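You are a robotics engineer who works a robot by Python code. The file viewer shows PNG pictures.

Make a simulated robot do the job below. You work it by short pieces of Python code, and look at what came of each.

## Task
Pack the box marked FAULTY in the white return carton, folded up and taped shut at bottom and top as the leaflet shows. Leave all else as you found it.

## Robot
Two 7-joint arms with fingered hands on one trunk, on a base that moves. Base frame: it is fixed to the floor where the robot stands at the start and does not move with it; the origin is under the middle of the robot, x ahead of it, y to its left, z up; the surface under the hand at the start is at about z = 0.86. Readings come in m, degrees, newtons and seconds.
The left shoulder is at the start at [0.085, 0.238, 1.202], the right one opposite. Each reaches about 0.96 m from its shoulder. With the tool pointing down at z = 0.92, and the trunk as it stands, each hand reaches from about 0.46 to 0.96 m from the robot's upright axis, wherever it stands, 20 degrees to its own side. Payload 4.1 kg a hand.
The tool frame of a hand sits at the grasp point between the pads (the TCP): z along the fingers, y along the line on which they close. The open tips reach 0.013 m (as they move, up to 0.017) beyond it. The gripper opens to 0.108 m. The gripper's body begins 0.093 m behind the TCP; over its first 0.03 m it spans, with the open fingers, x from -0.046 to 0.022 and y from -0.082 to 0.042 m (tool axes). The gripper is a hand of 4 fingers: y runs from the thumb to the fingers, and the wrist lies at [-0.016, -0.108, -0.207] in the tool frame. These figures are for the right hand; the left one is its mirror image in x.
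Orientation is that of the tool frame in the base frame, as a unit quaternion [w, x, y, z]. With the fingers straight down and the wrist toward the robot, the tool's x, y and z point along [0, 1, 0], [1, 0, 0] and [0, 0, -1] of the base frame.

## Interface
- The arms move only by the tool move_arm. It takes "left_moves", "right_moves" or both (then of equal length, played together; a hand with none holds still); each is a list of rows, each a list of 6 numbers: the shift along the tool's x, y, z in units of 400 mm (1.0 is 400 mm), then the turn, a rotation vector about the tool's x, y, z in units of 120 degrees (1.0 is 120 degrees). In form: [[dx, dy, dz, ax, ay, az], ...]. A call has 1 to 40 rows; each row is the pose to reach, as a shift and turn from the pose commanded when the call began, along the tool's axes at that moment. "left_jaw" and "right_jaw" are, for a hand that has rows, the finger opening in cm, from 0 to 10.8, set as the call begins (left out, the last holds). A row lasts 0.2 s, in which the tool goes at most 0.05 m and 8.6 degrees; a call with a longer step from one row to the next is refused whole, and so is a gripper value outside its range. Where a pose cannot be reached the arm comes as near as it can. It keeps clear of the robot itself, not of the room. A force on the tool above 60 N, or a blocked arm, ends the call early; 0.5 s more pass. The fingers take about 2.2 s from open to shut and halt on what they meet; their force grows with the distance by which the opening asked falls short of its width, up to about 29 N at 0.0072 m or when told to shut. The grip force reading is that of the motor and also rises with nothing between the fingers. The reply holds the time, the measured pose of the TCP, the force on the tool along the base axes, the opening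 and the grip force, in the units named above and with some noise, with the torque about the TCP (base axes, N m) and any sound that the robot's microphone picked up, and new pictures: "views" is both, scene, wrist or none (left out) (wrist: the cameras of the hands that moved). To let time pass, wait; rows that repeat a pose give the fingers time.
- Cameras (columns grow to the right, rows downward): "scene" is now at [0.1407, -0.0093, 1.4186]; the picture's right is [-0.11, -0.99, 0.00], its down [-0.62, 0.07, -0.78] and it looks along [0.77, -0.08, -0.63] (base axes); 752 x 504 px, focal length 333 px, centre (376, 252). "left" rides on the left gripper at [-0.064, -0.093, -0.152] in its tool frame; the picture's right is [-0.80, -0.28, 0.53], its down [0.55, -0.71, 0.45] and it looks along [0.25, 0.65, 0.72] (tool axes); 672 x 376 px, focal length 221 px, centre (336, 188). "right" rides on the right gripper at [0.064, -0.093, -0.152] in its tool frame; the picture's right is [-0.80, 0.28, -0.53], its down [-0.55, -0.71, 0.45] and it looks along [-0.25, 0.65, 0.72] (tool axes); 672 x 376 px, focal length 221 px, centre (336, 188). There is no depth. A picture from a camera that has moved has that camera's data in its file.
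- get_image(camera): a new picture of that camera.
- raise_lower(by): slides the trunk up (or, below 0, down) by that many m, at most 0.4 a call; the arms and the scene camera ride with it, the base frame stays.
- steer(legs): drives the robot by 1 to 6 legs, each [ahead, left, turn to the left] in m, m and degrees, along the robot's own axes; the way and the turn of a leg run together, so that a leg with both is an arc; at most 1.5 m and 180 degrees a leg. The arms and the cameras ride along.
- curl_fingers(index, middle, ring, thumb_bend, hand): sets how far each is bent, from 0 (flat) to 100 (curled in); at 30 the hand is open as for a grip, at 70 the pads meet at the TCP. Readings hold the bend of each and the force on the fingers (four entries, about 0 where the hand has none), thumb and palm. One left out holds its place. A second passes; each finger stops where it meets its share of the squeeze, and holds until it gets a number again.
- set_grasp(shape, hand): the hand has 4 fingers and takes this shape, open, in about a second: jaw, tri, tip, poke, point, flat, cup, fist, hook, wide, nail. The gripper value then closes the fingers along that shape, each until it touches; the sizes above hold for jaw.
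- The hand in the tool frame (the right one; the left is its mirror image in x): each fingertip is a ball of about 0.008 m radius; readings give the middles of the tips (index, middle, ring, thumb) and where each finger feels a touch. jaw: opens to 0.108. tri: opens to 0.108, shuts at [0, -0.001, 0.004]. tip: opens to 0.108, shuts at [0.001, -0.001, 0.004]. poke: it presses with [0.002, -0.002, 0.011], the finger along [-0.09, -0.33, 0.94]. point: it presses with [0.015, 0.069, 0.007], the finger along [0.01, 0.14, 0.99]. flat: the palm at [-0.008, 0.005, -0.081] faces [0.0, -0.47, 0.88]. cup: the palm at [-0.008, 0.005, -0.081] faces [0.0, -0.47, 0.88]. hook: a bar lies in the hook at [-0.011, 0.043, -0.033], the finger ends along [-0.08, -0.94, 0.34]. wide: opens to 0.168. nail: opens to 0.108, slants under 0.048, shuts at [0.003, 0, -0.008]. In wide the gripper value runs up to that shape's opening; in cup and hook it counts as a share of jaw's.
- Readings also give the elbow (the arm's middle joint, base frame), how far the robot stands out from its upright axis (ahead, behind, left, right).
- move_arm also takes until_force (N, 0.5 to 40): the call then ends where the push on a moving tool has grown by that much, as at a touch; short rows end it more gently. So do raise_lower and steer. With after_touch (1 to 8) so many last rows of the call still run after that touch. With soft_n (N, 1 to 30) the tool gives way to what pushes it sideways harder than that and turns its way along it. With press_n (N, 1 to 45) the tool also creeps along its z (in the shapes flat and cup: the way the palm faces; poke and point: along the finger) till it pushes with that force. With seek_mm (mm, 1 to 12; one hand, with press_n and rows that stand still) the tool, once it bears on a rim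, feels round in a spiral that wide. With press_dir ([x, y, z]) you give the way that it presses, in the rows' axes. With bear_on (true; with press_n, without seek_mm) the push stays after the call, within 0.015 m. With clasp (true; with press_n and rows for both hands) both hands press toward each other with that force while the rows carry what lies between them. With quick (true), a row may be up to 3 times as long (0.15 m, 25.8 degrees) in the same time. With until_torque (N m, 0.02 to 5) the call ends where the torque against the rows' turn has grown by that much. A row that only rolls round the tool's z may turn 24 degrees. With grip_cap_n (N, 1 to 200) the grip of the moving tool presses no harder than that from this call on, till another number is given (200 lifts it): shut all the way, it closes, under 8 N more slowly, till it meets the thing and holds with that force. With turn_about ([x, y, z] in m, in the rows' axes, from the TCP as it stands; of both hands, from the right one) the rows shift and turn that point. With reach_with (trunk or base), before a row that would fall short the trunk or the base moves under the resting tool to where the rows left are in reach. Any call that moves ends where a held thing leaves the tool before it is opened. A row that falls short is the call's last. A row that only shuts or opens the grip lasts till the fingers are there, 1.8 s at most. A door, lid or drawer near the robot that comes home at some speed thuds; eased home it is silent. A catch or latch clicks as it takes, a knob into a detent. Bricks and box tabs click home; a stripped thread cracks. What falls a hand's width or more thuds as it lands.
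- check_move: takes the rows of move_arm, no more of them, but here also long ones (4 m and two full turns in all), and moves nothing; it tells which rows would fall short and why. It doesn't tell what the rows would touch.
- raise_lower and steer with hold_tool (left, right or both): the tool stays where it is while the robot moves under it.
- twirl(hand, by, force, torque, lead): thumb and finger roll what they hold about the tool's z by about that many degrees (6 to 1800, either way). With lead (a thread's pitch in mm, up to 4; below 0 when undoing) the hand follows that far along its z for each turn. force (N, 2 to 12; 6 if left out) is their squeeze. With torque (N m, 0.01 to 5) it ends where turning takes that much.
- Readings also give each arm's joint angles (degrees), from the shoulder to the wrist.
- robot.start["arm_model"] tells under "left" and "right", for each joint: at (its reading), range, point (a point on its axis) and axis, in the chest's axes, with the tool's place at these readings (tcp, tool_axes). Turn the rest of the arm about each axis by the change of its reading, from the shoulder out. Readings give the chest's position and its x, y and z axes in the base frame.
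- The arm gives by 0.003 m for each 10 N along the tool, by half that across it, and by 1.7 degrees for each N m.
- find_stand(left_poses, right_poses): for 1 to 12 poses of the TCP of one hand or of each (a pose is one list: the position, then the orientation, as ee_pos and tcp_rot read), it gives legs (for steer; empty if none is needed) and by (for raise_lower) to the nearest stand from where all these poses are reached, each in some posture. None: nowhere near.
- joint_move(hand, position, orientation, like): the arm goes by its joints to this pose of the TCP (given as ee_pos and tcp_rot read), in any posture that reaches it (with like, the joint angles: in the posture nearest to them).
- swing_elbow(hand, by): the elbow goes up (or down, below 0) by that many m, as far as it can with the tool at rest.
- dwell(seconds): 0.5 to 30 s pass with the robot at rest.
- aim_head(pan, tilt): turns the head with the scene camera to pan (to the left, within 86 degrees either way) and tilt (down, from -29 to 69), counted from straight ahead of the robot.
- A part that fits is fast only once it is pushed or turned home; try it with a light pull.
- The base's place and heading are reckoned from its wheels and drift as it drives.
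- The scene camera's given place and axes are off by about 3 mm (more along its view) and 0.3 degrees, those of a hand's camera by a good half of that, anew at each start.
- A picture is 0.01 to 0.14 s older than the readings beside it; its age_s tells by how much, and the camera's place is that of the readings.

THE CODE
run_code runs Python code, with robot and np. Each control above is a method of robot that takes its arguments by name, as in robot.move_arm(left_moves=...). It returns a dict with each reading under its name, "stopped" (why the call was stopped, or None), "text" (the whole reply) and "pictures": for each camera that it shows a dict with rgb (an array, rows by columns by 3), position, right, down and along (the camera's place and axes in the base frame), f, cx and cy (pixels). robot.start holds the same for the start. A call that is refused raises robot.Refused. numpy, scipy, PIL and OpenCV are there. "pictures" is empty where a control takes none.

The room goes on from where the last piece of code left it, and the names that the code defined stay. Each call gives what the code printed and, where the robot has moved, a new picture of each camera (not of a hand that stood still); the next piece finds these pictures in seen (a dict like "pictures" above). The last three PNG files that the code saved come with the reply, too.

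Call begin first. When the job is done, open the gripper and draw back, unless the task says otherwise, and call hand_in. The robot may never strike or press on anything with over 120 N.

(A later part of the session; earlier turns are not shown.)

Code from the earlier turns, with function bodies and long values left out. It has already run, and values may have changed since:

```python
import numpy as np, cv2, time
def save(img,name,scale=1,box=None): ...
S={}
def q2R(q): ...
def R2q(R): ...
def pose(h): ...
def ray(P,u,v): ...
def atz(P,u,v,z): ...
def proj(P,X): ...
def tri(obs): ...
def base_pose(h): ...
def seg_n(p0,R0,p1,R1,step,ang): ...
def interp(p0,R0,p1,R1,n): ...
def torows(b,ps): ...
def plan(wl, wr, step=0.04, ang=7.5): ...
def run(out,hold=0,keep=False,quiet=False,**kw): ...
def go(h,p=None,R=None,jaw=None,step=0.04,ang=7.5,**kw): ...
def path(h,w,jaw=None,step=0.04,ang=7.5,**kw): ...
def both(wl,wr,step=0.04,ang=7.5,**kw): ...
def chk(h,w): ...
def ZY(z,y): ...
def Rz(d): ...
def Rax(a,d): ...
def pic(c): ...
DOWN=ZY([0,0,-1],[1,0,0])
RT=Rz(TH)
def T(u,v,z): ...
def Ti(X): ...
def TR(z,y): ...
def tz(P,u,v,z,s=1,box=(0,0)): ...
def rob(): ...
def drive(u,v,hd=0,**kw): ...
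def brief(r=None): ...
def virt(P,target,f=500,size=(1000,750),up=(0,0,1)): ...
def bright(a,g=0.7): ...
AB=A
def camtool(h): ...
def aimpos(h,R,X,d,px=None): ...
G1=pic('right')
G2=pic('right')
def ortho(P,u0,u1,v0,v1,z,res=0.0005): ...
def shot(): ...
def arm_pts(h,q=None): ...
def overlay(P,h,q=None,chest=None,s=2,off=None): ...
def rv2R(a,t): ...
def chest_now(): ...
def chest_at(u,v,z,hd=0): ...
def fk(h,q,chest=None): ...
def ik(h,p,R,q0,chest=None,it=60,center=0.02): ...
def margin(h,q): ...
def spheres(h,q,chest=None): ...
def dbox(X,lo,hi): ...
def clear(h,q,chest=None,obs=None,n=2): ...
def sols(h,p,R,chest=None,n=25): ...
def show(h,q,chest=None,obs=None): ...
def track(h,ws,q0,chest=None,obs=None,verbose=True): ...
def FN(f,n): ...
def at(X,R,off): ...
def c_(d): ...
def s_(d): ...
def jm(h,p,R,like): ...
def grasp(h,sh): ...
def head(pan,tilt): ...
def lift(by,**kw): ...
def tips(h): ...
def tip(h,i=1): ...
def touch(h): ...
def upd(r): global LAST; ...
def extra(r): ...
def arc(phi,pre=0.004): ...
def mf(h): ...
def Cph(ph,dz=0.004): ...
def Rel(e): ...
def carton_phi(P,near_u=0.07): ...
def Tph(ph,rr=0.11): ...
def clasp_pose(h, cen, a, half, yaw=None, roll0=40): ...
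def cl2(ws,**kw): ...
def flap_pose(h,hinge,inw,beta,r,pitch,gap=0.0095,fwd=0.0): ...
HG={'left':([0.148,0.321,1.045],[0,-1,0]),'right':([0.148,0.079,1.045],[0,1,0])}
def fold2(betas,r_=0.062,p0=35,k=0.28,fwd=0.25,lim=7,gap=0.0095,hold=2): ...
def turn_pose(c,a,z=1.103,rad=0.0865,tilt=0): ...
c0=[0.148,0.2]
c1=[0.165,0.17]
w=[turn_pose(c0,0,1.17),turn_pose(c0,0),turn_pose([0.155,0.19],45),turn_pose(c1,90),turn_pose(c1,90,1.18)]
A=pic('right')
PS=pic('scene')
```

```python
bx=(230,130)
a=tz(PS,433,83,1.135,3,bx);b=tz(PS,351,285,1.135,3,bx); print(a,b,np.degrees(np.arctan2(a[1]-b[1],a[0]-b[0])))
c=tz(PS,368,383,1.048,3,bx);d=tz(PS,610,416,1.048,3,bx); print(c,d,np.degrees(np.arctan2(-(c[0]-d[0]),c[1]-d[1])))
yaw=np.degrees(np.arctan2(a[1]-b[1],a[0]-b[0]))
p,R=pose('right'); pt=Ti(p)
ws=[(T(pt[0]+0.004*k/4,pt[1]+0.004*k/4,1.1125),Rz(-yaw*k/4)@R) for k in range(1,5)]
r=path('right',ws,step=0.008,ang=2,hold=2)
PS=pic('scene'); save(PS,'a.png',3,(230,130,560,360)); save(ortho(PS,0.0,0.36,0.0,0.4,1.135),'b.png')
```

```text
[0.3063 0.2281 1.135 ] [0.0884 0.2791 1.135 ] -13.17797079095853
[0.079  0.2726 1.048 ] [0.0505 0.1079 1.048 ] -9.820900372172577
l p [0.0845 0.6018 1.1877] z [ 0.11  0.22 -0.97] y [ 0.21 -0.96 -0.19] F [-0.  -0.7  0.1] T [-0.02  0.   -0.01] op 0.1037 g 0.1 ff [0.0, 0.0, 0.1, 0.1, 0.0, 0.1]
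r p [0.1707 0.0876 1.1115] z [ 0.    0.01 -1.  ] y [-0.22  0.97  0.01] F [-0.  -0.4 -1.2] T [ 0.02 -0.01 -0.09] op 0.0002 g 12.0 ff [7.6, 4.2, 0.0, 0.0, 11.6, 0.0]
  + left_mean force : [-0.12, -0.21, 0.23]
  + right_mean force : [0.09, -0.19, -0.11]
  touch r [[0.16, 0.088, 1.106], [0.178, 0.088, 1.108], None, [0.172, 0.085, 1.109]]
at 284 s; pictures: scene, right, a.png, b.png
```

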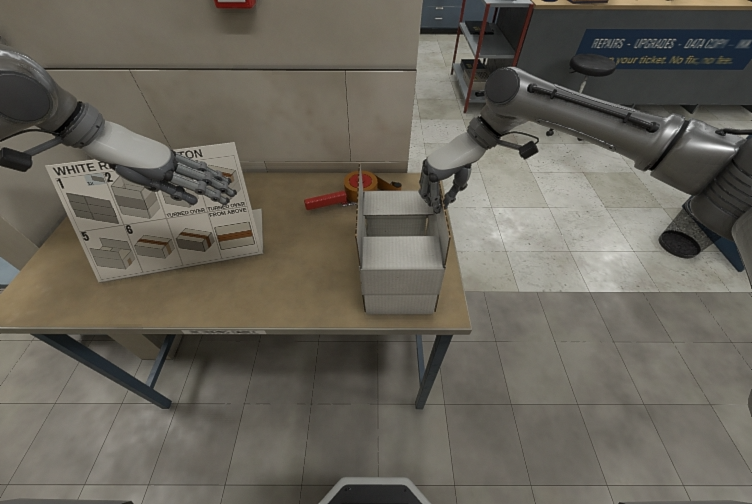

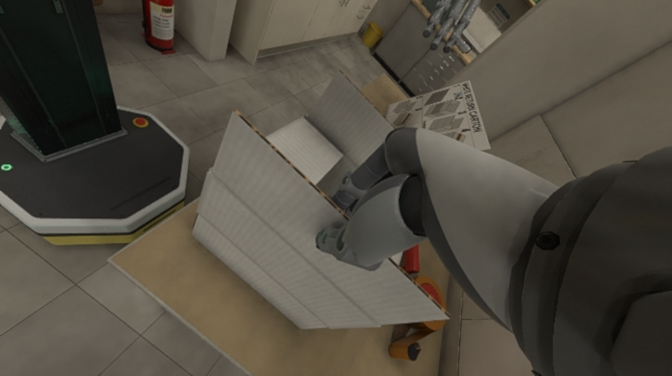

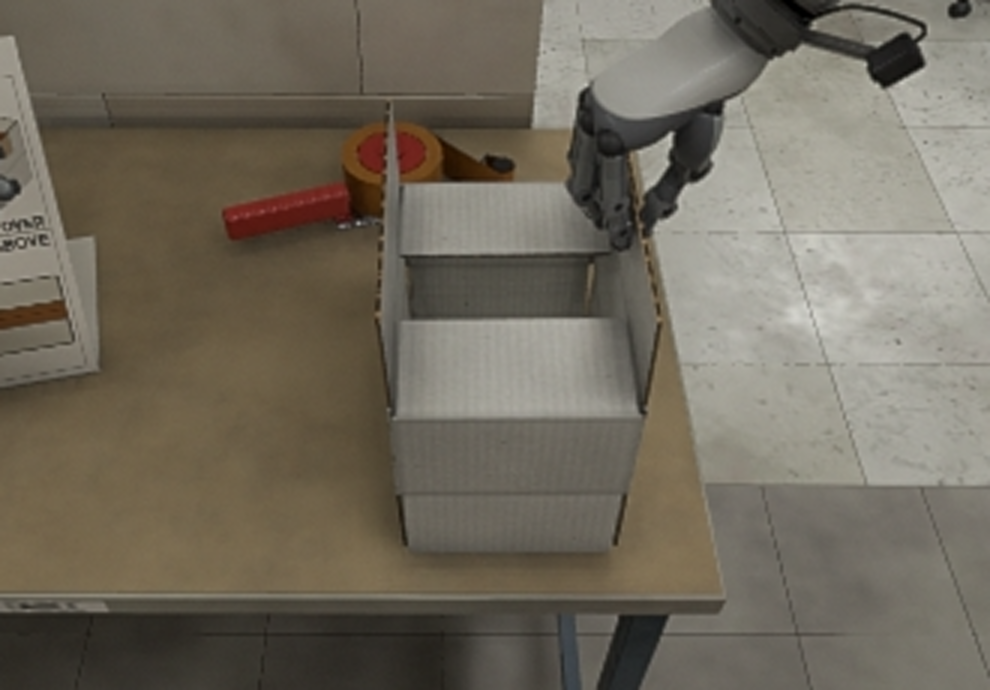

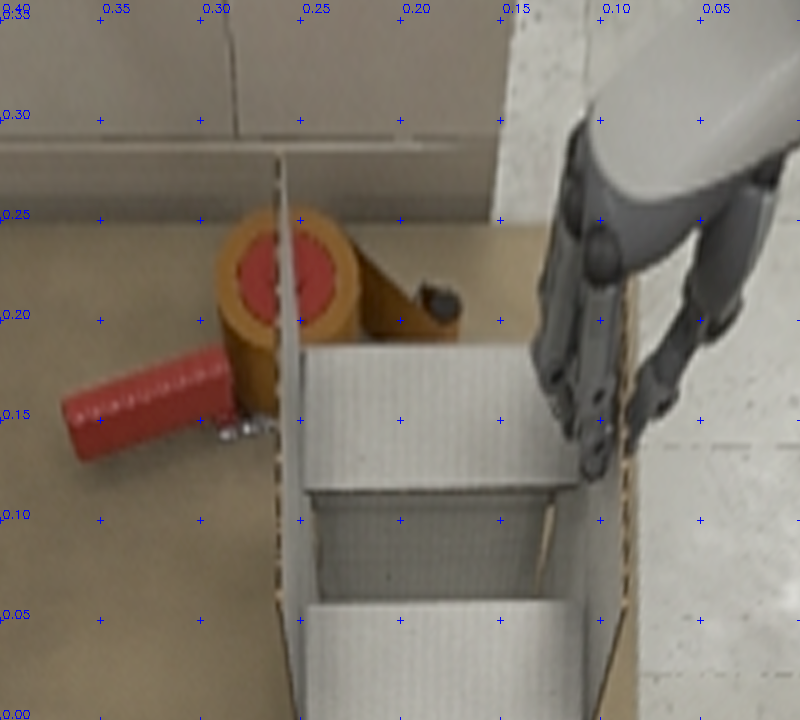

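```python
p,R=pose('right')
r=go('right',p+[0,0,-0.001],R,jaw=4,hold=5,grip_cap_n=200,quiet=True)
r=go('right',p+[0,0,0.07],R,step=0.015,quiet=True)
HG={'left':([0.172,0.261,1.048],[0,-1,0]),'right':([0.172,0.087,1.048],[0,1,0])}
pr,Rr=flap_pose('right',*HG['right'],0,0.11,35,0.07,0.25)
r=path('right',[(p+RT@[0,-0.13,0.08],R),(pr,Rr)],quiet=True)
grasp('right','flat')
r=both([flap_pose('left',*HG['left'],0,0.065,35,0.035,0.25)],[flap_pose('right',*HG['right'],0,0.065,35,0.035,0.25)],hold=2)
MF={h:tip(h) for h in HG}; print(MF)
PS=pic('scene'); save(ortho(PS,0.0,0.36,0.0,0.4,1.135),'b.png');save(ortho(PS,0.0,0.36,0.0,0.4,1.047),'a.png')
```

```text
l p [0.1403 0.4034 1.1091] z [ 0.12  0.13 -0.98] y [ 0.22 -0.97 -0.1 ] F [ 0.4 -0.8  0.1] T [ 0.   -0.03 -0.02] op 0.1037 g 0.1 ff [0.1, 0.0, 0.0, 0.0, 0.0, 0.0]
r p [ 0.1391 -0.0602  1.1025] z [ 0.11 -0.13 -0.99] y [ 0.21  0.97 -0.1 ] F [-1.  -0.3  0. ] T [-0.01  0.03  0.02] op 0.0001 g 0.0 ff [0.1, 0.0, 0.1, 0.0, 0.1, 0.0]
  + left_mean force : [0.09, -0.44, -0.01]
  + right_mean force : [0.06, -0.22, -0.08]
{'left': array([ 0.011 ,  0.1142, -0.0213]), 'right': array([-0.0108,  0.1136, -0.0215])}
at 293 s; pictures: scene, right, left, b.png, a.png
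```

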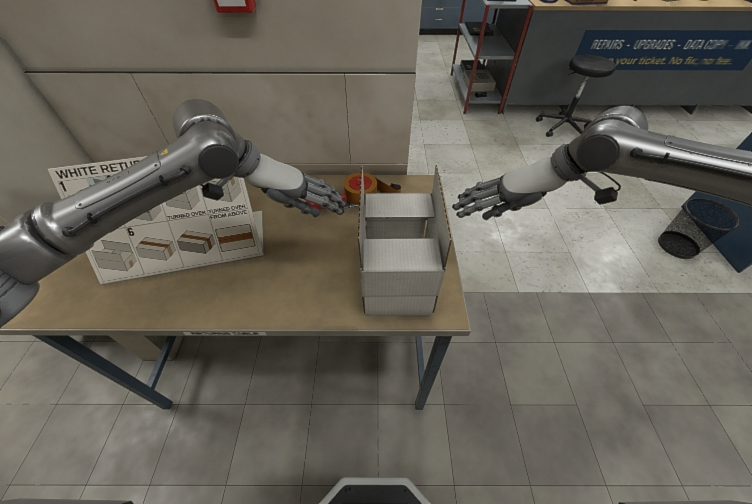

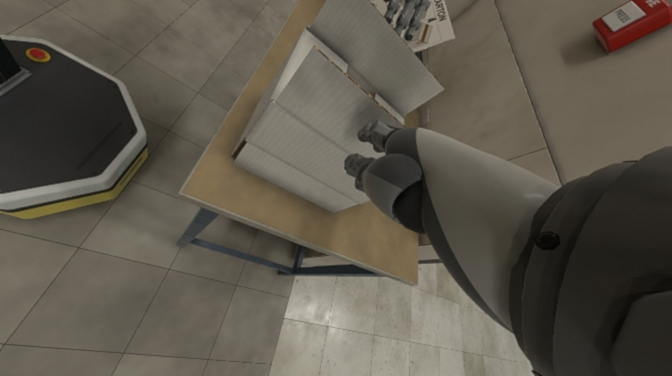

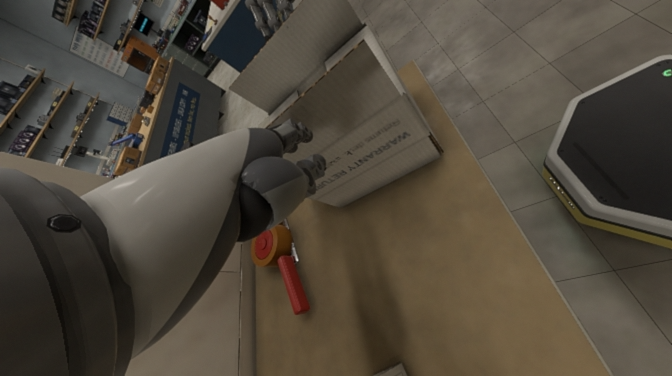

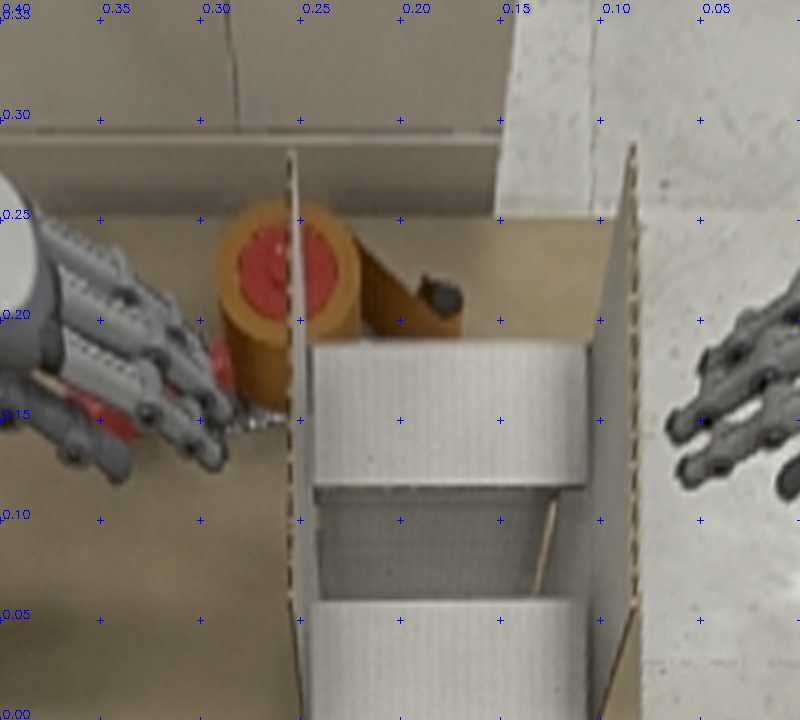

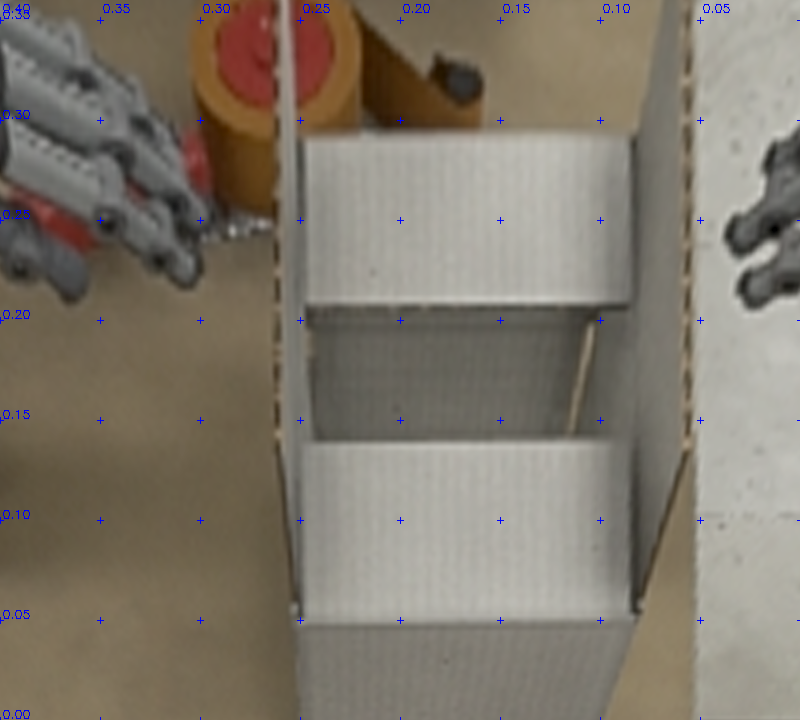

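```python
HG={'left':([0.172,0.254,1.048],[0,-1,0]),'right':([0.172,0.083,1.048],[0,1,0])}
fold2([0,10,20,35,50,65,78,86],r_=0.064,p0=35,k=0.2,lim=11)
PS=pic('scene'); save(PS,'a.png',3,(230,130,560,360))
```

```text
0 None [-0.05  0.4   0.01] [ 0.1  -0.98  0.12] [0.0, 0.9, 0.0, 0.0, 0.1] [0.1, 1.1, 0.0, 0.0, 0.0]
10 None [-0.77  3.56  0.61] [ 0.18 -3.45  0.6 ] [0.0, 3.7, 0.1, 0.0, 0.1] [0.1, 3.6, 0.0, 0.0, 0.0]
20 None [-0.42  6.23  0.04] [ 0.03 -5.7   0.87] [0.0, 5.9, 0.0, 0.0, 0.0] [0.1, 5.6, 0.1, 0.1, 0.0]
35 None [0.16 6.19 1.42] [ 0.23 -4.37  1.99] [0.0, 5.1, 0.1, 0.0, 0.0] [0.0, 4.0, 0.0, 0.0, 0.1]
50 None [0.28 3.83 3.54] [ 0.55 -3.07  3.21] [0.0, 5.7, 0.0, 0.0, 0.0] [0.1, 4.1, 0.0, 0.0, 0.0]
65 None [0.84 2.9  5.09] [ 0.25 -2.84  2.93] [0.0, 5.3, 0.1, 0.0, 0.1] [0.1, 3.9, 0.0, 0.0, 0.0]
78 None [0.41 1.97 4.72] [-0.09 -1.68  3.52] [0.1, 4.0, 0.1, 0.1, 0.0] [0.0, 3.8, 0.0, 0.0, 0.1]
86 None [0.63 2.32 4.09] [ 0.11 -1.72  3.29] [0.0, 4.0, 0.0, 0.1, 0.0] [0.1, 3.2, 0.0, 0.1, 0.1]
at 304 s; pictures: scene, right, left, a.png
```

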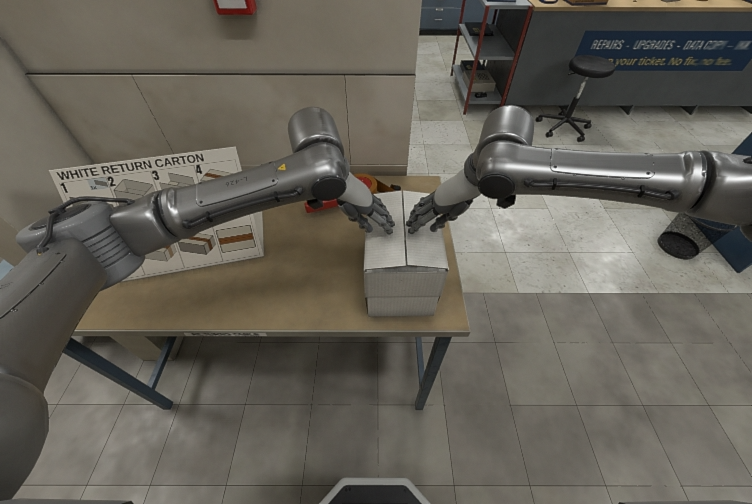

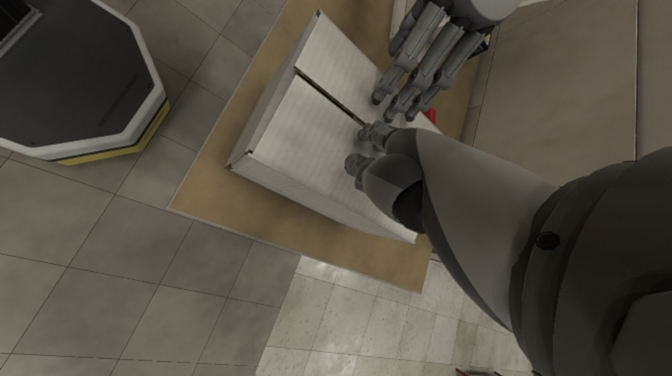

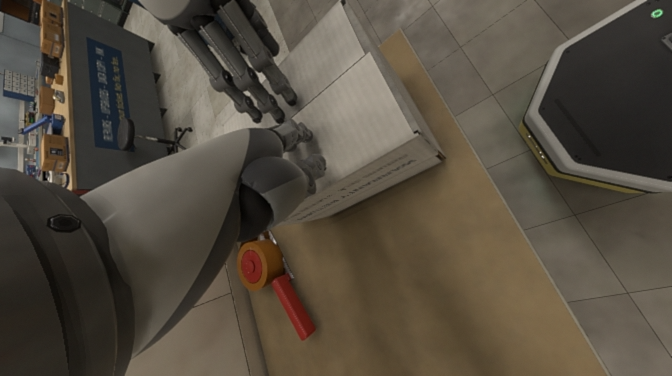

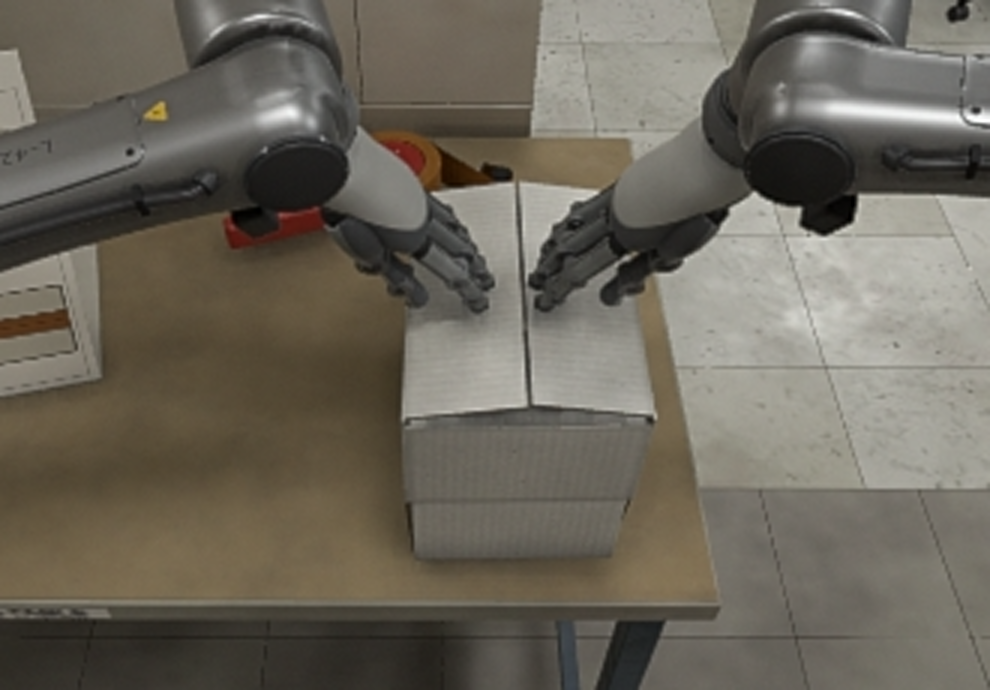

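```python
fold2([92,97,102,106,110],r_=0.064,p0=35,k=0.2,lim=9,hold=3)
print(touch('left'),touch('right'))
PS=pic('scene'); save(PS,'a.png',4,(310,160,510,330))
```

```text
92 None [0.1  0.77 4.35] [ 0.4  -1.36  3.16] [0.0, 4.7, 0.1, 0.0, 0.0] [0.0, 3.4, 0.1, 0.1, 0.0]
97 None [-1.25  2.4   7.29] [-0.01 -1.54  2.99] [0.1, 6.3, 0.0, 0.1, 0.0] [0.0, 2.7, 0.0, 0.1, 0.0]
102 None [-1.71  4.46 12.87] [-1.19 -3.93 10.11] [0.1, 12.7, 0.0, 0.0, 0.0] [0.1, 10.8, 0.1, 0.1, 0.1]
LIMIT
[None, [0.171, 0.181, 1.048], None, None] [None, [0.172, 0.148, 1.047], None, None]
at 308 s; pictures: scene, right, left, a.png
```

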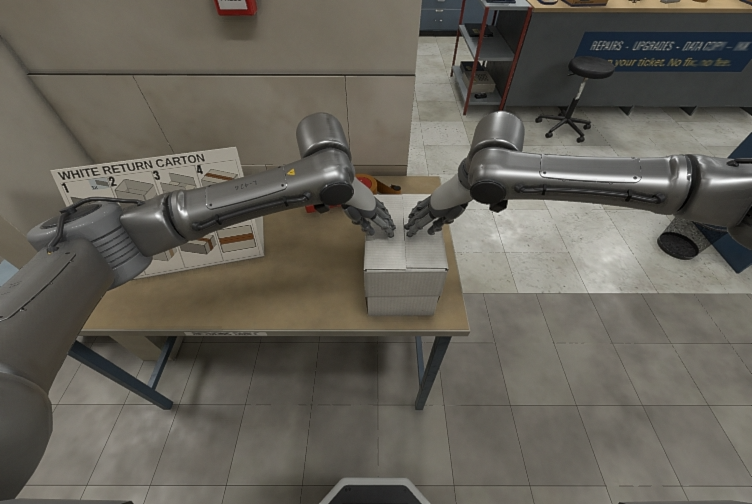

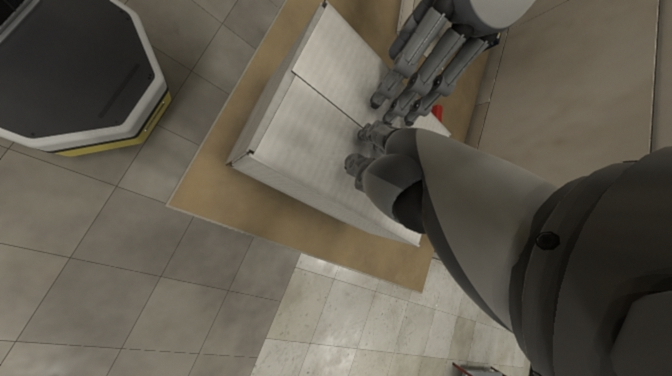

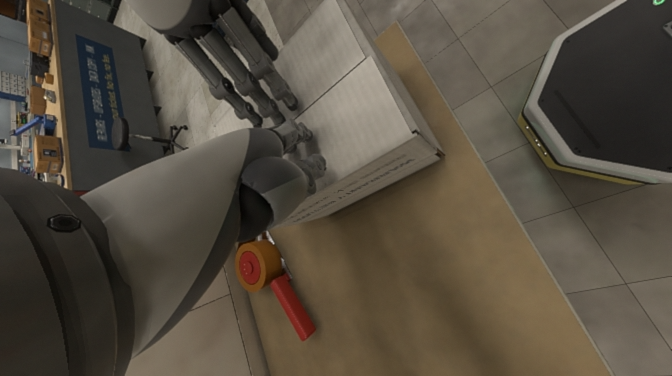

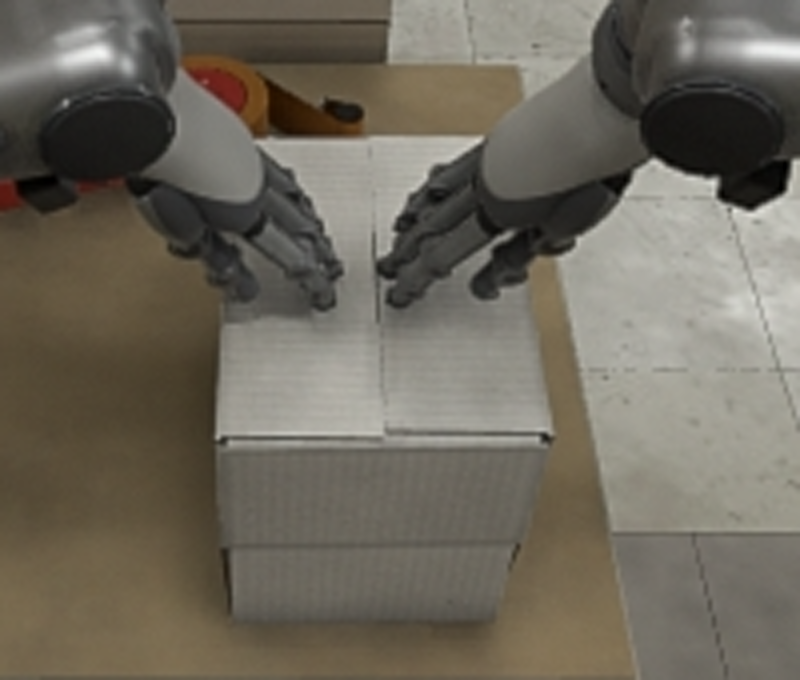

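```python
fold2([99],r_=0.064,p0=35,k=0.2,lim=12,hold=3)
t_=time.time()
for k in range(2):
    r=upd(robot.dwell(seconds=30)); print(S['time'],mf('left'),mf('right'),time.time()-t_)
fold2([92,86,80,74,68,62,55,45],r_=0.064,p0=35,k=0.2,lim=12,hold=3)
PS=pic('scene'); save(PS,'a.png',4,(310,160,510,330))
```

```text
99 None [-0.33  2.28  9.91] [ 0.07 -1.48  6.11] [0.0, 9.5, 0.0, 0.0, 0.0] [0.0, 7.0, 0.0, 0.1, 0.1]
339.6 [0.03 0.51 9.22] [-0.12 -0.12  5.9 ] 29.23608708381653
369.6 [-0.01 -1.06  8.51] [-0.74  1.5   6.33] 58.33924579620361
92 None [ 0.54 -1.71  3.01] [0.06 0.83 2.05] [0.1, 2.4, 0.0, 0.0, 0.0] [0.0, 1.8, 0.1, 0.0, 0.0]
86 None [ 0.14 -0.29  1.5 ] [-0.24  0.1   1.58] [0.0, 1.7, 0.1, 0.1, 0.1] [0.0, 1.3, 0.1, 0.0, 0.0]
80 None [-0.04 -0.01  1.62] [-0.19 -0.26  0.95] [0.0, 1.9, 0.0, 0.0, 0.0] [0.0, 0.7, 0.0, 0.1, 0.1]
74 None [-0.36  0.21  0.84] [-0.05 -0.12  0.64] [0.0, 0.6, 0.0, 0.0, 0.0] [0.1, 0.4, 0.0, 0.1, 0.0]
68 None [-0.    0.28  0.05] [0.15 0.2  0.3 ] [0.0, 0.0, 0.1, 0.0, 0.0] [0.0, 0.2, 0.1, 0.0, 0.0]
62 None [-0.02  0.33 -0.04] [-0.24 -0.1  -0.01] [0.0, 0.1, 0.0, 0.0, 0.1] [0.1, 0.1, 0.0, 0.1, 0.0]
55 None [-0.15 -0.03  0.23] [ 0.25 -0.3   0.1 ] [0.1, 0.0, 0.0, 0.0, 0.0] [0.1, 0.0, 0.0, 0.0, 0.0]
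45 None [0.34 0.5  0.07] [ 0.14 -0.    0.03] [0.0, 0.1, 0.0, 0.0, 0.1] [0.0, 0.0, 0.0, 0.0, 0.0]
at 378 s; pictures: scene, right, left, a.png
```

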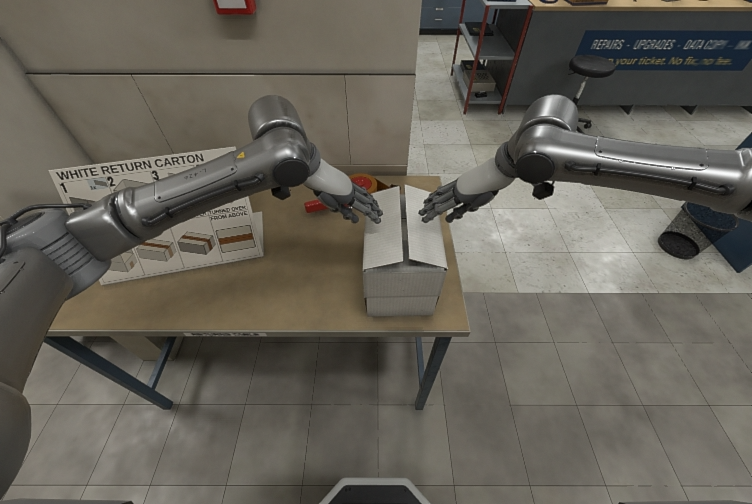

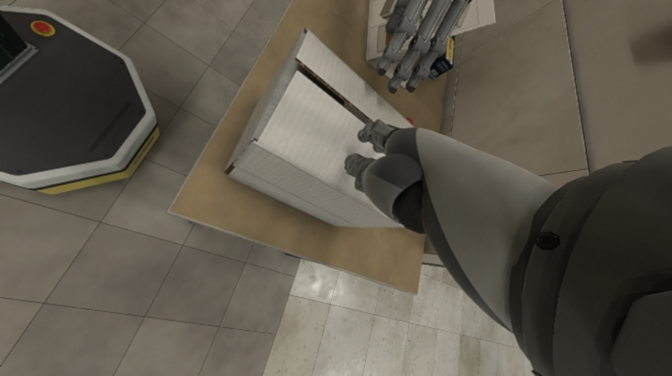

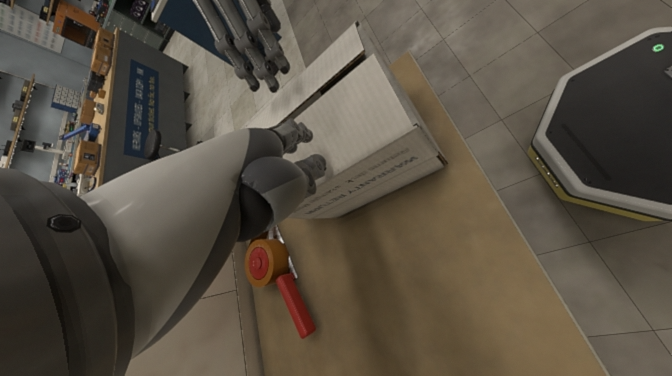

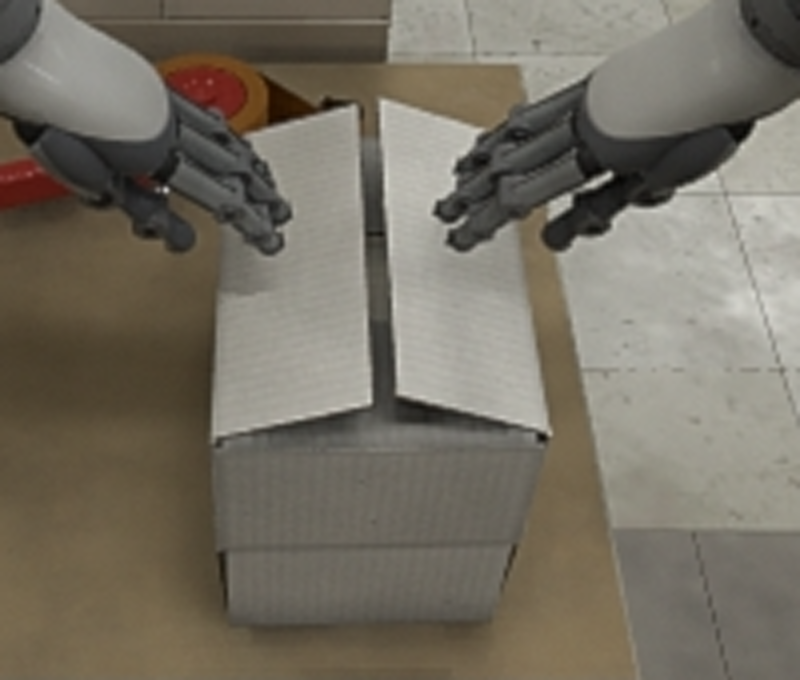

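```python
r=both([(T(0.03,0.50,1.20),TR([0,0,-1],[1,-0.6,0]))],[(T(0.06,-0.02,1.20),TR([0,0,-1],[1,0.4,0]))],quiet=True)
print(S['left_joint angles'],S['right_joint angles'])
grasp('left','jaw');grasp('right','jaw')
obsC={'carton':lambda X:dbox(X,[0.049,0.08,0.86],[0.294,0.256,1.085])}
ga=np.array([0.305,-0.952,0]); gn=np.array([0.952,0.305,0]); gro=np.array([0.480,0.156,0])
Rg=TR([0,0,-1],gn)
for bu,bv in[(-0.40,0.5),(-0.38,0.6)]:
    ch=chest_at(bu,bv,1.36)
    for q in sols('right',T(*(gro-0.2*ga+0.009*gn+[0,0,0.885])),Rg,ch)[:4]: show('right',q,ch,obsC)
```

```text
[27.7, 73.6, -21.1, 140.1, 65.7, -72.5, 33.9] [57.5, 81.5, -59.6, 139.4, 55.9, -62.2, 58.8]
r [ 56.  21. -59.  46.  48. -39.  23.] m 44.0 elb [0.01 0.21 1.18] wr [0.33 0.3  1.09] [(0.006, 'wrist', 'carton'), (0.083, 'palm', 'table')]
r [  73.   25. -112.   50.   72.  -17.   50.] m 35.0 elb [0.05 0.2  1.27] wr [0.33 0.3  1.09] [(0.009, 'wrist', 'carton'), (0.083, 'palm', 'table')]
r [ 51.   6. -14.  39.  21. -49.  -1.] m 29.0 elb [-0.01  0.28  1.14] wr [0.33 0.3  1.09] [(0.002, 'wrist', 'carton'), (0.083, 'palm', 'table')]
r [ 54.  -2.  13.  34.   3. -50. -14.] m 21.0 elb [-0.    0.32  1.16] wr [0.33 0.3  1.09] [(-0.0, 'wrist', 'carton'), (0.083, 'palm', 'table')]
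r [ 64.  38. -92.  58.  65. -23.  36.] m 55.0 elb [0.04 0.21 1.25] wr [0.33 0.3  1.09] [(0.008, 'wrist', 'carton'), (0.083, 'palm', 'table')]
r [ 47.  28. -43.  55.  46. -45.  10.] m 51.0 elb [-0.    0.24  1.15] wr [0.33 0.3  1.09] [(0.002, 'fore', 'carton'), (0.083, 'palm', 'table')]
r [ 46.   7.   8.  48.  15. -57. -19.] m 30.0 elb [-0.    0.35  1.12] wr [0.33 0.3  1.09] [(-0.001, 'wrist', 'carton'), (0.083, 'palm', 'table')]
r [ 54.  -2.  41.  43.  -6. -57. -35.] m 21.0 elb [0.02 0.41 1.15] wr [0.33 0.3  1.09] [(-0.003, 'wrist', 'carton'), (0.083, 'palm', 'table')]
at 383 s; pictures: scene, right, left
```

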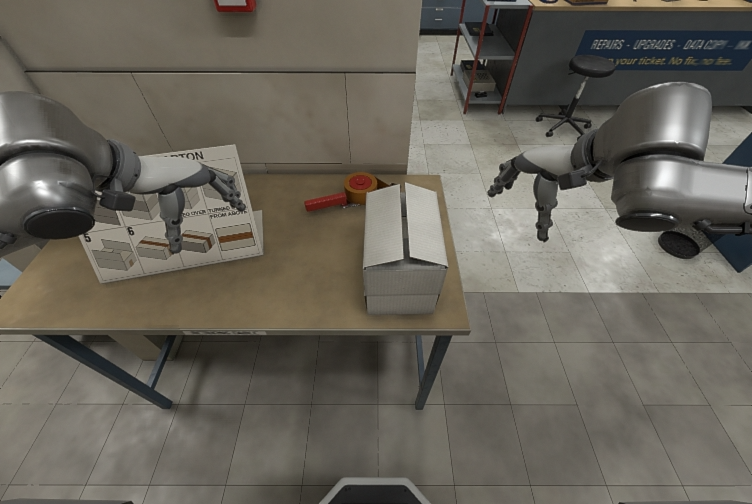

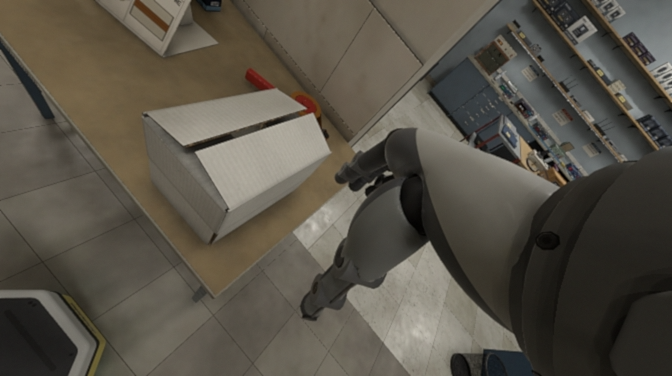

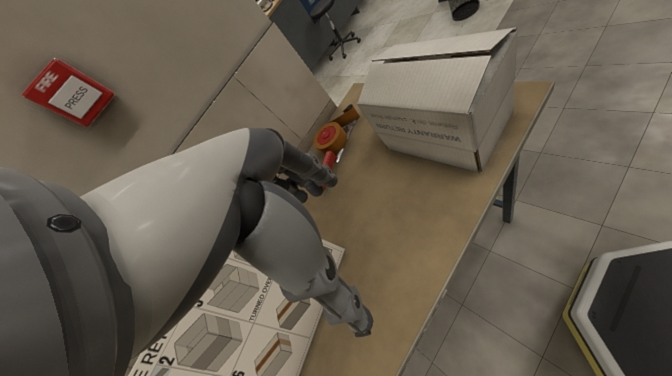

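```python
def roof(X):
    d=dbox(X,[0.049,0.08,0.86],[0.294,0.256,1.05]); return min(d,dbox(X,[0.049,0.12,0.86],[0.294,0.215,1.07]),dbox(X,[0.049,0.155,0.86],[0.294,0.18,1.085]))
obsC={'carton':roof}
zt=np.array([0,0,-c_(15)])+ga*s_(15); Rg=TR(zt,gn)
gp=gro-0.203*ga+0.009*gn
r=drive(-0.385,0.60,0)
w=[(T(0.25,0.38,1.17),Rg),(T(*(gp+[0,0,0.885]-zt*0.10)),Rg),(T(*(gp+[0,0,0.885])),Rg)]
q=track('right',w,S['right_joint angles'],obs=obsC)
print(clear('left',S['left_joint angles'],n=3))
r=path('right',w[:2],jaw=6.0)
print(S['right_joint angles'],clear('right',S['right_joint angles'],obs=obsC,n=3))
G3=pic('right'); save(ortho(G3,0.33,0.60,0.10,0.50,0.903,0.0004),'a.png')
```

```text
robot (array([-0.3843,  0.602 ]), -0.1999999999999993) None
r [0.25 0.38 1.17] [ 64.  64. -69. 125.  42. -76.  58.] m 8 err 0.0 elb [-0.03  0.09  1.37] (0.216, 'palm', 'leaflet')
r [0.419 0.377 0.982] [ 60.  39. -76.  74.  36. -49.  44.] m 23 err 0.0 elb [0.02 0.2  1.26] (0.112, 'elbow', 'carton')
r [0.427 0.352 0.885] [ 54.  31. -76.  55.  33. -36.  40.] m 53 err 0.0 elb [0.01 0.24 1.21] (0.055, 'fore', 'carton')
[(0.182, 'palm', 'leaflet'), (0.192, 'fore', 'lwall'), (0.397, 'palm', 'table')]
l p [0.137  0.875  1.1972] z [ 0.  0. -1.] y [ 0.86 -0.52 -0.  ] F [-0.4  0.9  0. ] T [ 0.   -0.01  0.01] op 0.1053 g 0.1 ff [0.0, 0.0, 0.0, 0.0, 0.1, 0.1]
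r p [0.4173 0.3762 0.9827] z [ 0.08 -0.25 -0.97] y [ 0.95  0.3  -0.  ] F [ 0.4 -0.5  1.5] T [-0.02  0.    0.03] op 0.0598 g 0.2 ff [0.0, 0.0, 0.0, 0.0, 0.0, 0.0]
[59.3, 40.1, -75.1, 75.6, 35.4, -50.4, 44.4] [(0.112, 'elbow', 'carton'), (0.116, 'cam', 'leaflet'), (0.168, 'palm', 'wall')]
at 389 s; pictures: scene, right, left, a.png
```

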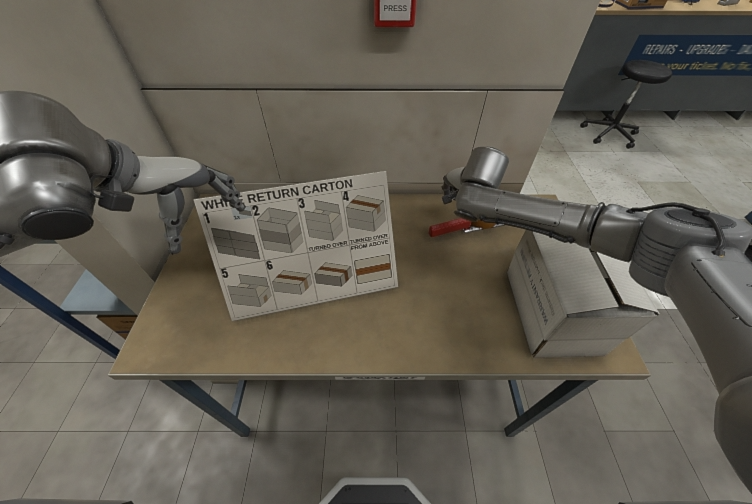

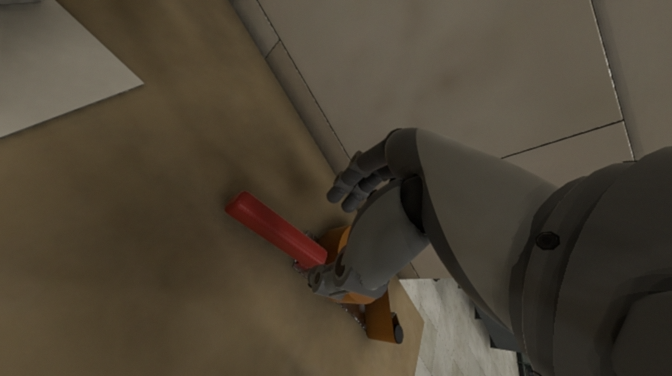

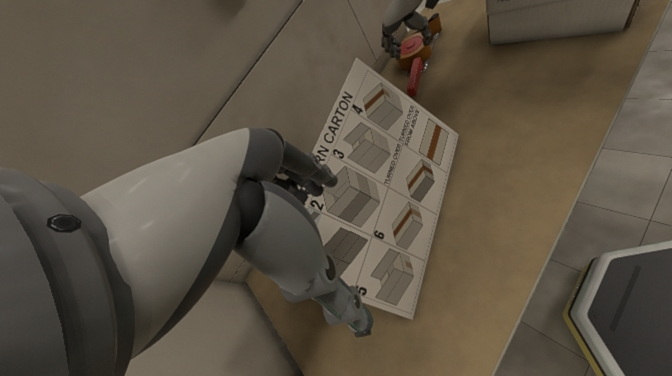

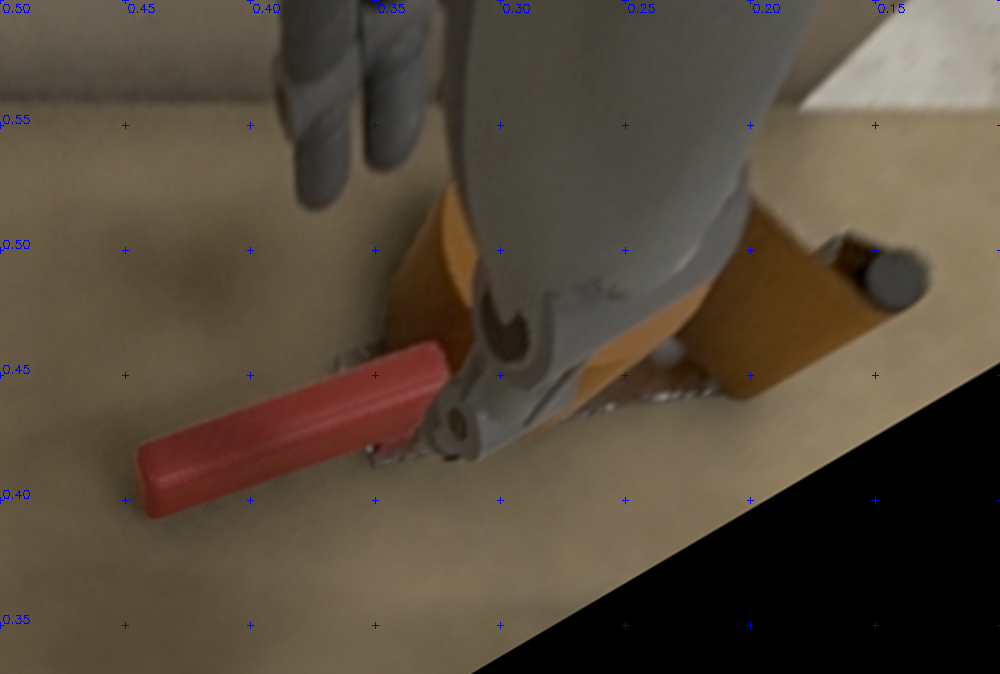

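```python
from scipy.optimize import minimize
def redmask(P):
    a=P['rgb'].astype(float); return ((a[...,0]>1.75*a[...,1])&(a[...,0]>1.7*a[...,2])&(a[...,0]>45)&(a[...,1]<1.45*a[...,2])).astype(np.uint8)
def boxpts(c,yaw,L,Wd,z0,z1,ch=0.003):
    Q=Rz(yaw); pts=[]
    for i in(-1,1):
        for j in(-1,1):
            for z,sg in((z0,1),(z1,-1)):
                for k in range(3):
                    d=np.array([i*L/2,j*Wd/2,0])-np.array([i*ch*(k!=0),j*ch*(k!=1),-sg*ch*(k!=2)])
                    pts.append(T(*(np.r_[c[0],c[1],z]+Q@d)))
    return np.array(pts)
def projs(P,X):
    d=X-np.array(P['position']); z=d@np.array(P['along'])
    return np.c_[P['cx']+P['f']*(d@np.array(P['right']))/z-0.5,P['cy']+P['f']*(d@np.array(P['down']))/z-0.5]
def sil(P,X,s=4):
    im=np.zeros((P['rgb'].shape[0]*s,P['rgb'].shape[1]*s),np.uint8)
    hull=cv2.convexHull((((projs(P,X)+0.5)*s-0.5)*16).astype(np.int32)); cv2.fillConvexPoly(im,hull,255,cv2.LINE_8,4)
    return cv2.resize(im,None,fx=1/s,fy=1/s,interpolation=cv2.INTER_AREA)/255.
views=[G1,G2,AB,G3]
x0=np.array([0.425,0.371,-72,0.125,0.024,0.870,0.905,0.0,0.005])
def mk(x,i): return boxpts(x[:2]+(x[7:9] if i==3 else 0),x[2],*x[3:7])
ROI=[cv2.dilate((sil(P,mk(x0,i))>0).astype(np.uint8),np.ones((15,15),np.uint8)) for i,P in enumerate(views)]
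MS=[redmask(P) for P in views]
sc=np.array([.002,.002,1,.002,.002,.002,.002,.002,.002])
def cost(y):
    x=x0+y*sc; return sum((np.abs(sil(P,mk(x,i))-MS[i])*ROI[i]).sum() for i,P in enumerate(views))
res=minimize(cost,np.zeros(9),method='Powell',options=dict(xtol=0.05,ftol=1e-3,maxfev=900)); x=x0+res.x*sc; print(x,res.fun)
ims=[]
for i,P in enumerate(views):
    pp=projs(P,mk(x,i)); c=pp.mean(0).astype(int); im=cv2.resize(bright(P['rgb']),None,fx=4,fy=4,interpolation=cv2.INTER_CUBIC)
    cv2.polylines(im,[cv2.convexHull(((pp+0.5)*4).astype(np.int32))],True,(0,255,0),1)
    im=np.pad(im,((400,400),(400,400),(0,0))); ims.append(im[c[1]*4+150:c[1]*4+650,c[0]*4+130:c[0]*4+670])
save(np.vstack([np.hstack(ims[:2]),np.hstack(ims[2:])]),'a.png')
HX=x
```

```text
[  0.4534   0.3693 -70.7916   0.1681   0.0303   0.8852   0.9031  -0.0047  -0.0077] 3421.2784313725488
at 389 s; pictures: a.png
```

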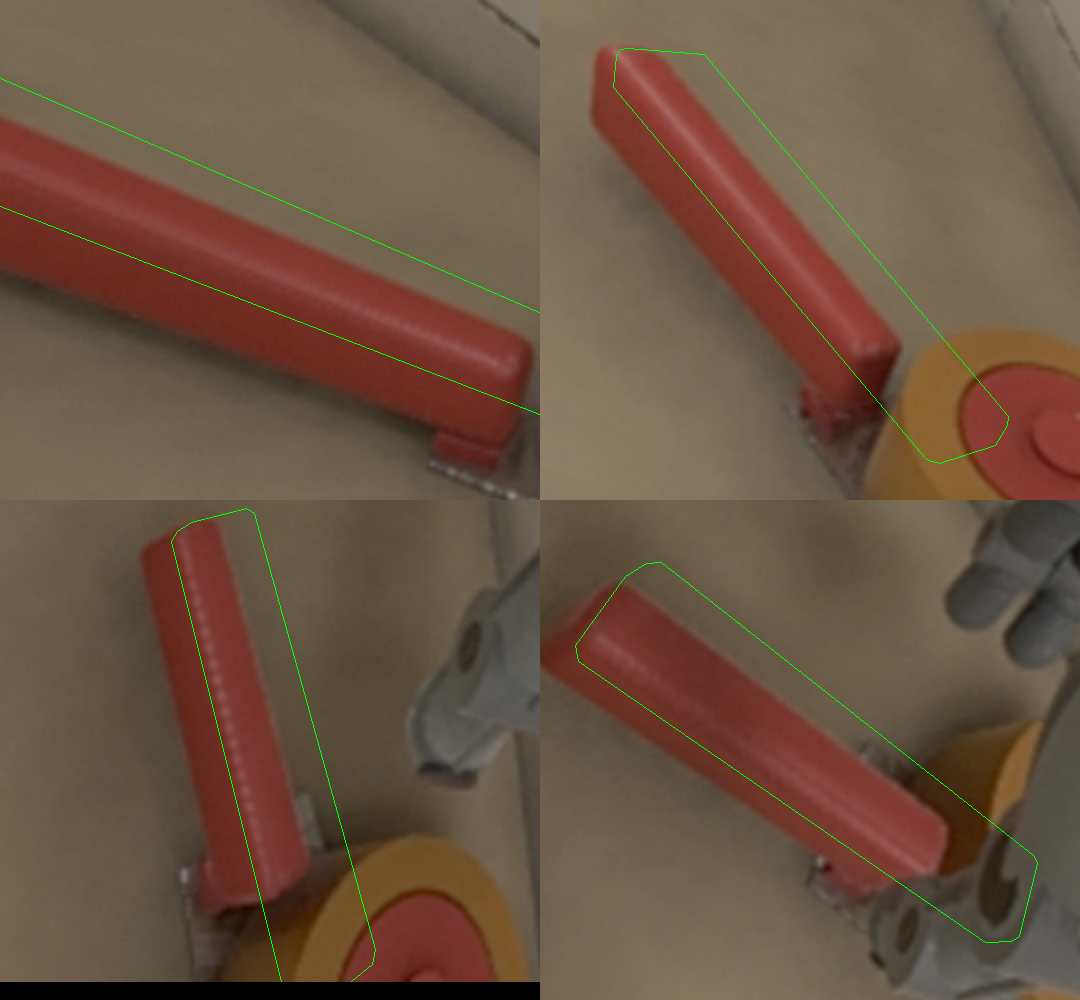

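```python
ROI=[cv2.dilate((sil(P,mk(x0,i))>0).astype(np.uint8),np.ones((21,21),np.uint8)) for i,P in enumerate(views)]
MS=[redmask(P)*ROI[i] for i,P in enumerate(views)]
def cost(y):
    x=x0+y*sc; return sum(np.abs(sil(P,mk(x,i),2)-MS[i]).sum() for i,P in enumerate(views))
res=minimize(cost,np.zeros(9),method='Nelder-Mead',options=dict(initial_simplex=np.vstack([np.zeros(9),2*np.eye(9)]),maxfev=900,xatol=0.05,fatol=1)); x=x0+res.x*sc; print(x,res.fun)
ims=[]
for i,P in enumerate(views):
    pp=projs(P,mk(x,i)); c=pp.mean(0).astype(int); im=cv2.resize(bright(P['rgb']),None,fx=3,fy=3,interpolation=cv2.INTER_CUBIC)
    cv2.polylines(im,[cv2.convexHull(((pp+0.5)*3).astype(np.int32))],True,(0,255,0),1)
    im=np.pad(im,((400,400),(400,400),(0,0))); ims.append(im[c[1]*3+200:c[1]*3+600,c[0]*3+130:c[0]*3+670])
save(np.vstack([np.hstack(ims[:2]),np.hstack(ims[2:])]),'a.png')
HX=x
```

```text
[  0.4348   0.3799 -70.7413   0.1252   0.0192   0.8944   0.9076  -0.0021   0.0015] 1867.5058823529412
at 389 s; pictures: a.png
```

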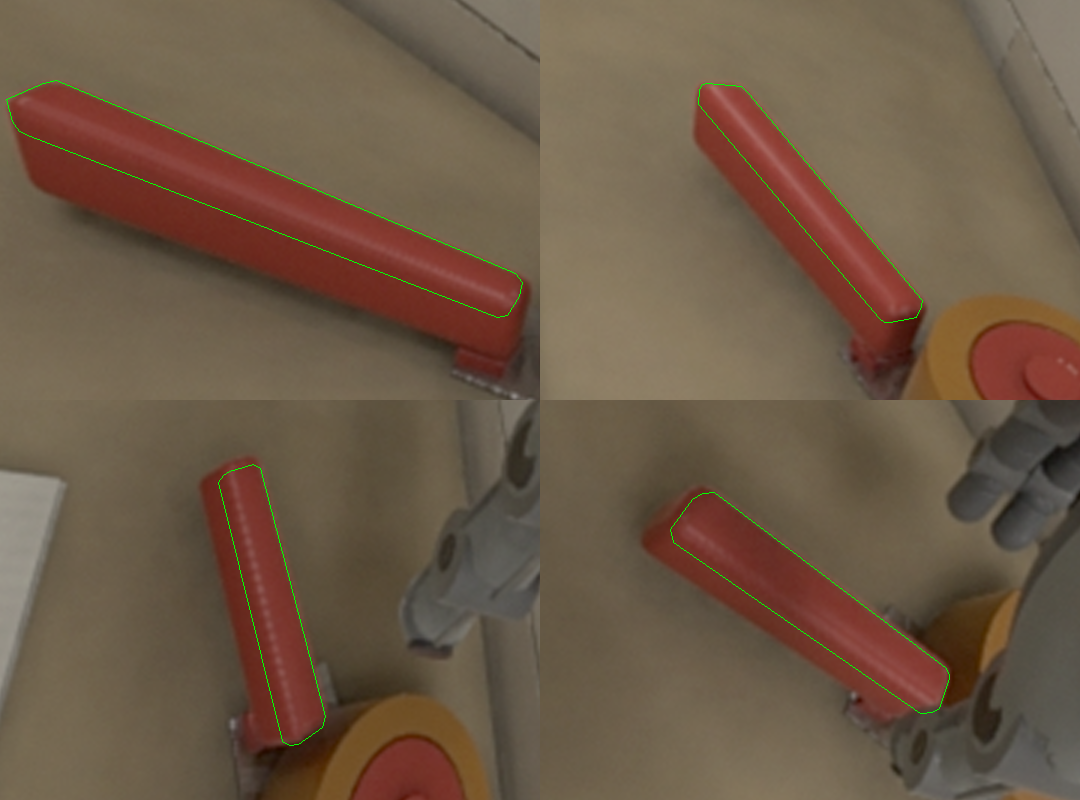

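```python
ga=np.array([0.3305,-0.9438,0]); gn=np.array([0.9438,0.3305,0]); zt=np.array([0,0,-c_(15)])+ga*s_(15); Rg=TR(zt,gn)
gp=np.array([0.439,0.361,0.887])
r=go('right',T(*(gp-zt*0.05)),Rg,jaw=4.8,step=0.02,quiet=True)
r=go('right',T(*gp),Rg,step=0.006,until_force=4)
A=pic('right'); save(A,'a.png',2)
```

```text
l p [0.1363 0.8768 1.1973] z [ 0.  0. -1.] y [ 0.86 -0.52  0.  ] F [-0.5 -0.   0.9] T [0.03 0.   0.02] op 0.1053 g 0.0 ff [0.1, 0.1, 0.0, 0.0, 0.0, 0.0]
r p [0.4391 0.3619 0.886 ] z [ 0.08 -0.24 -0.97] y [ 0.94  0.34 -0.  ] F [ 0.  -0.5 -0.3] T [-0.01  0.02 -0.03] op 0.0482 g 0.0 ff [0.0, 0.0, 0.0, 0.1, 0.0, 0.0]
at 393 s; pictures: scene, right, a.png
```

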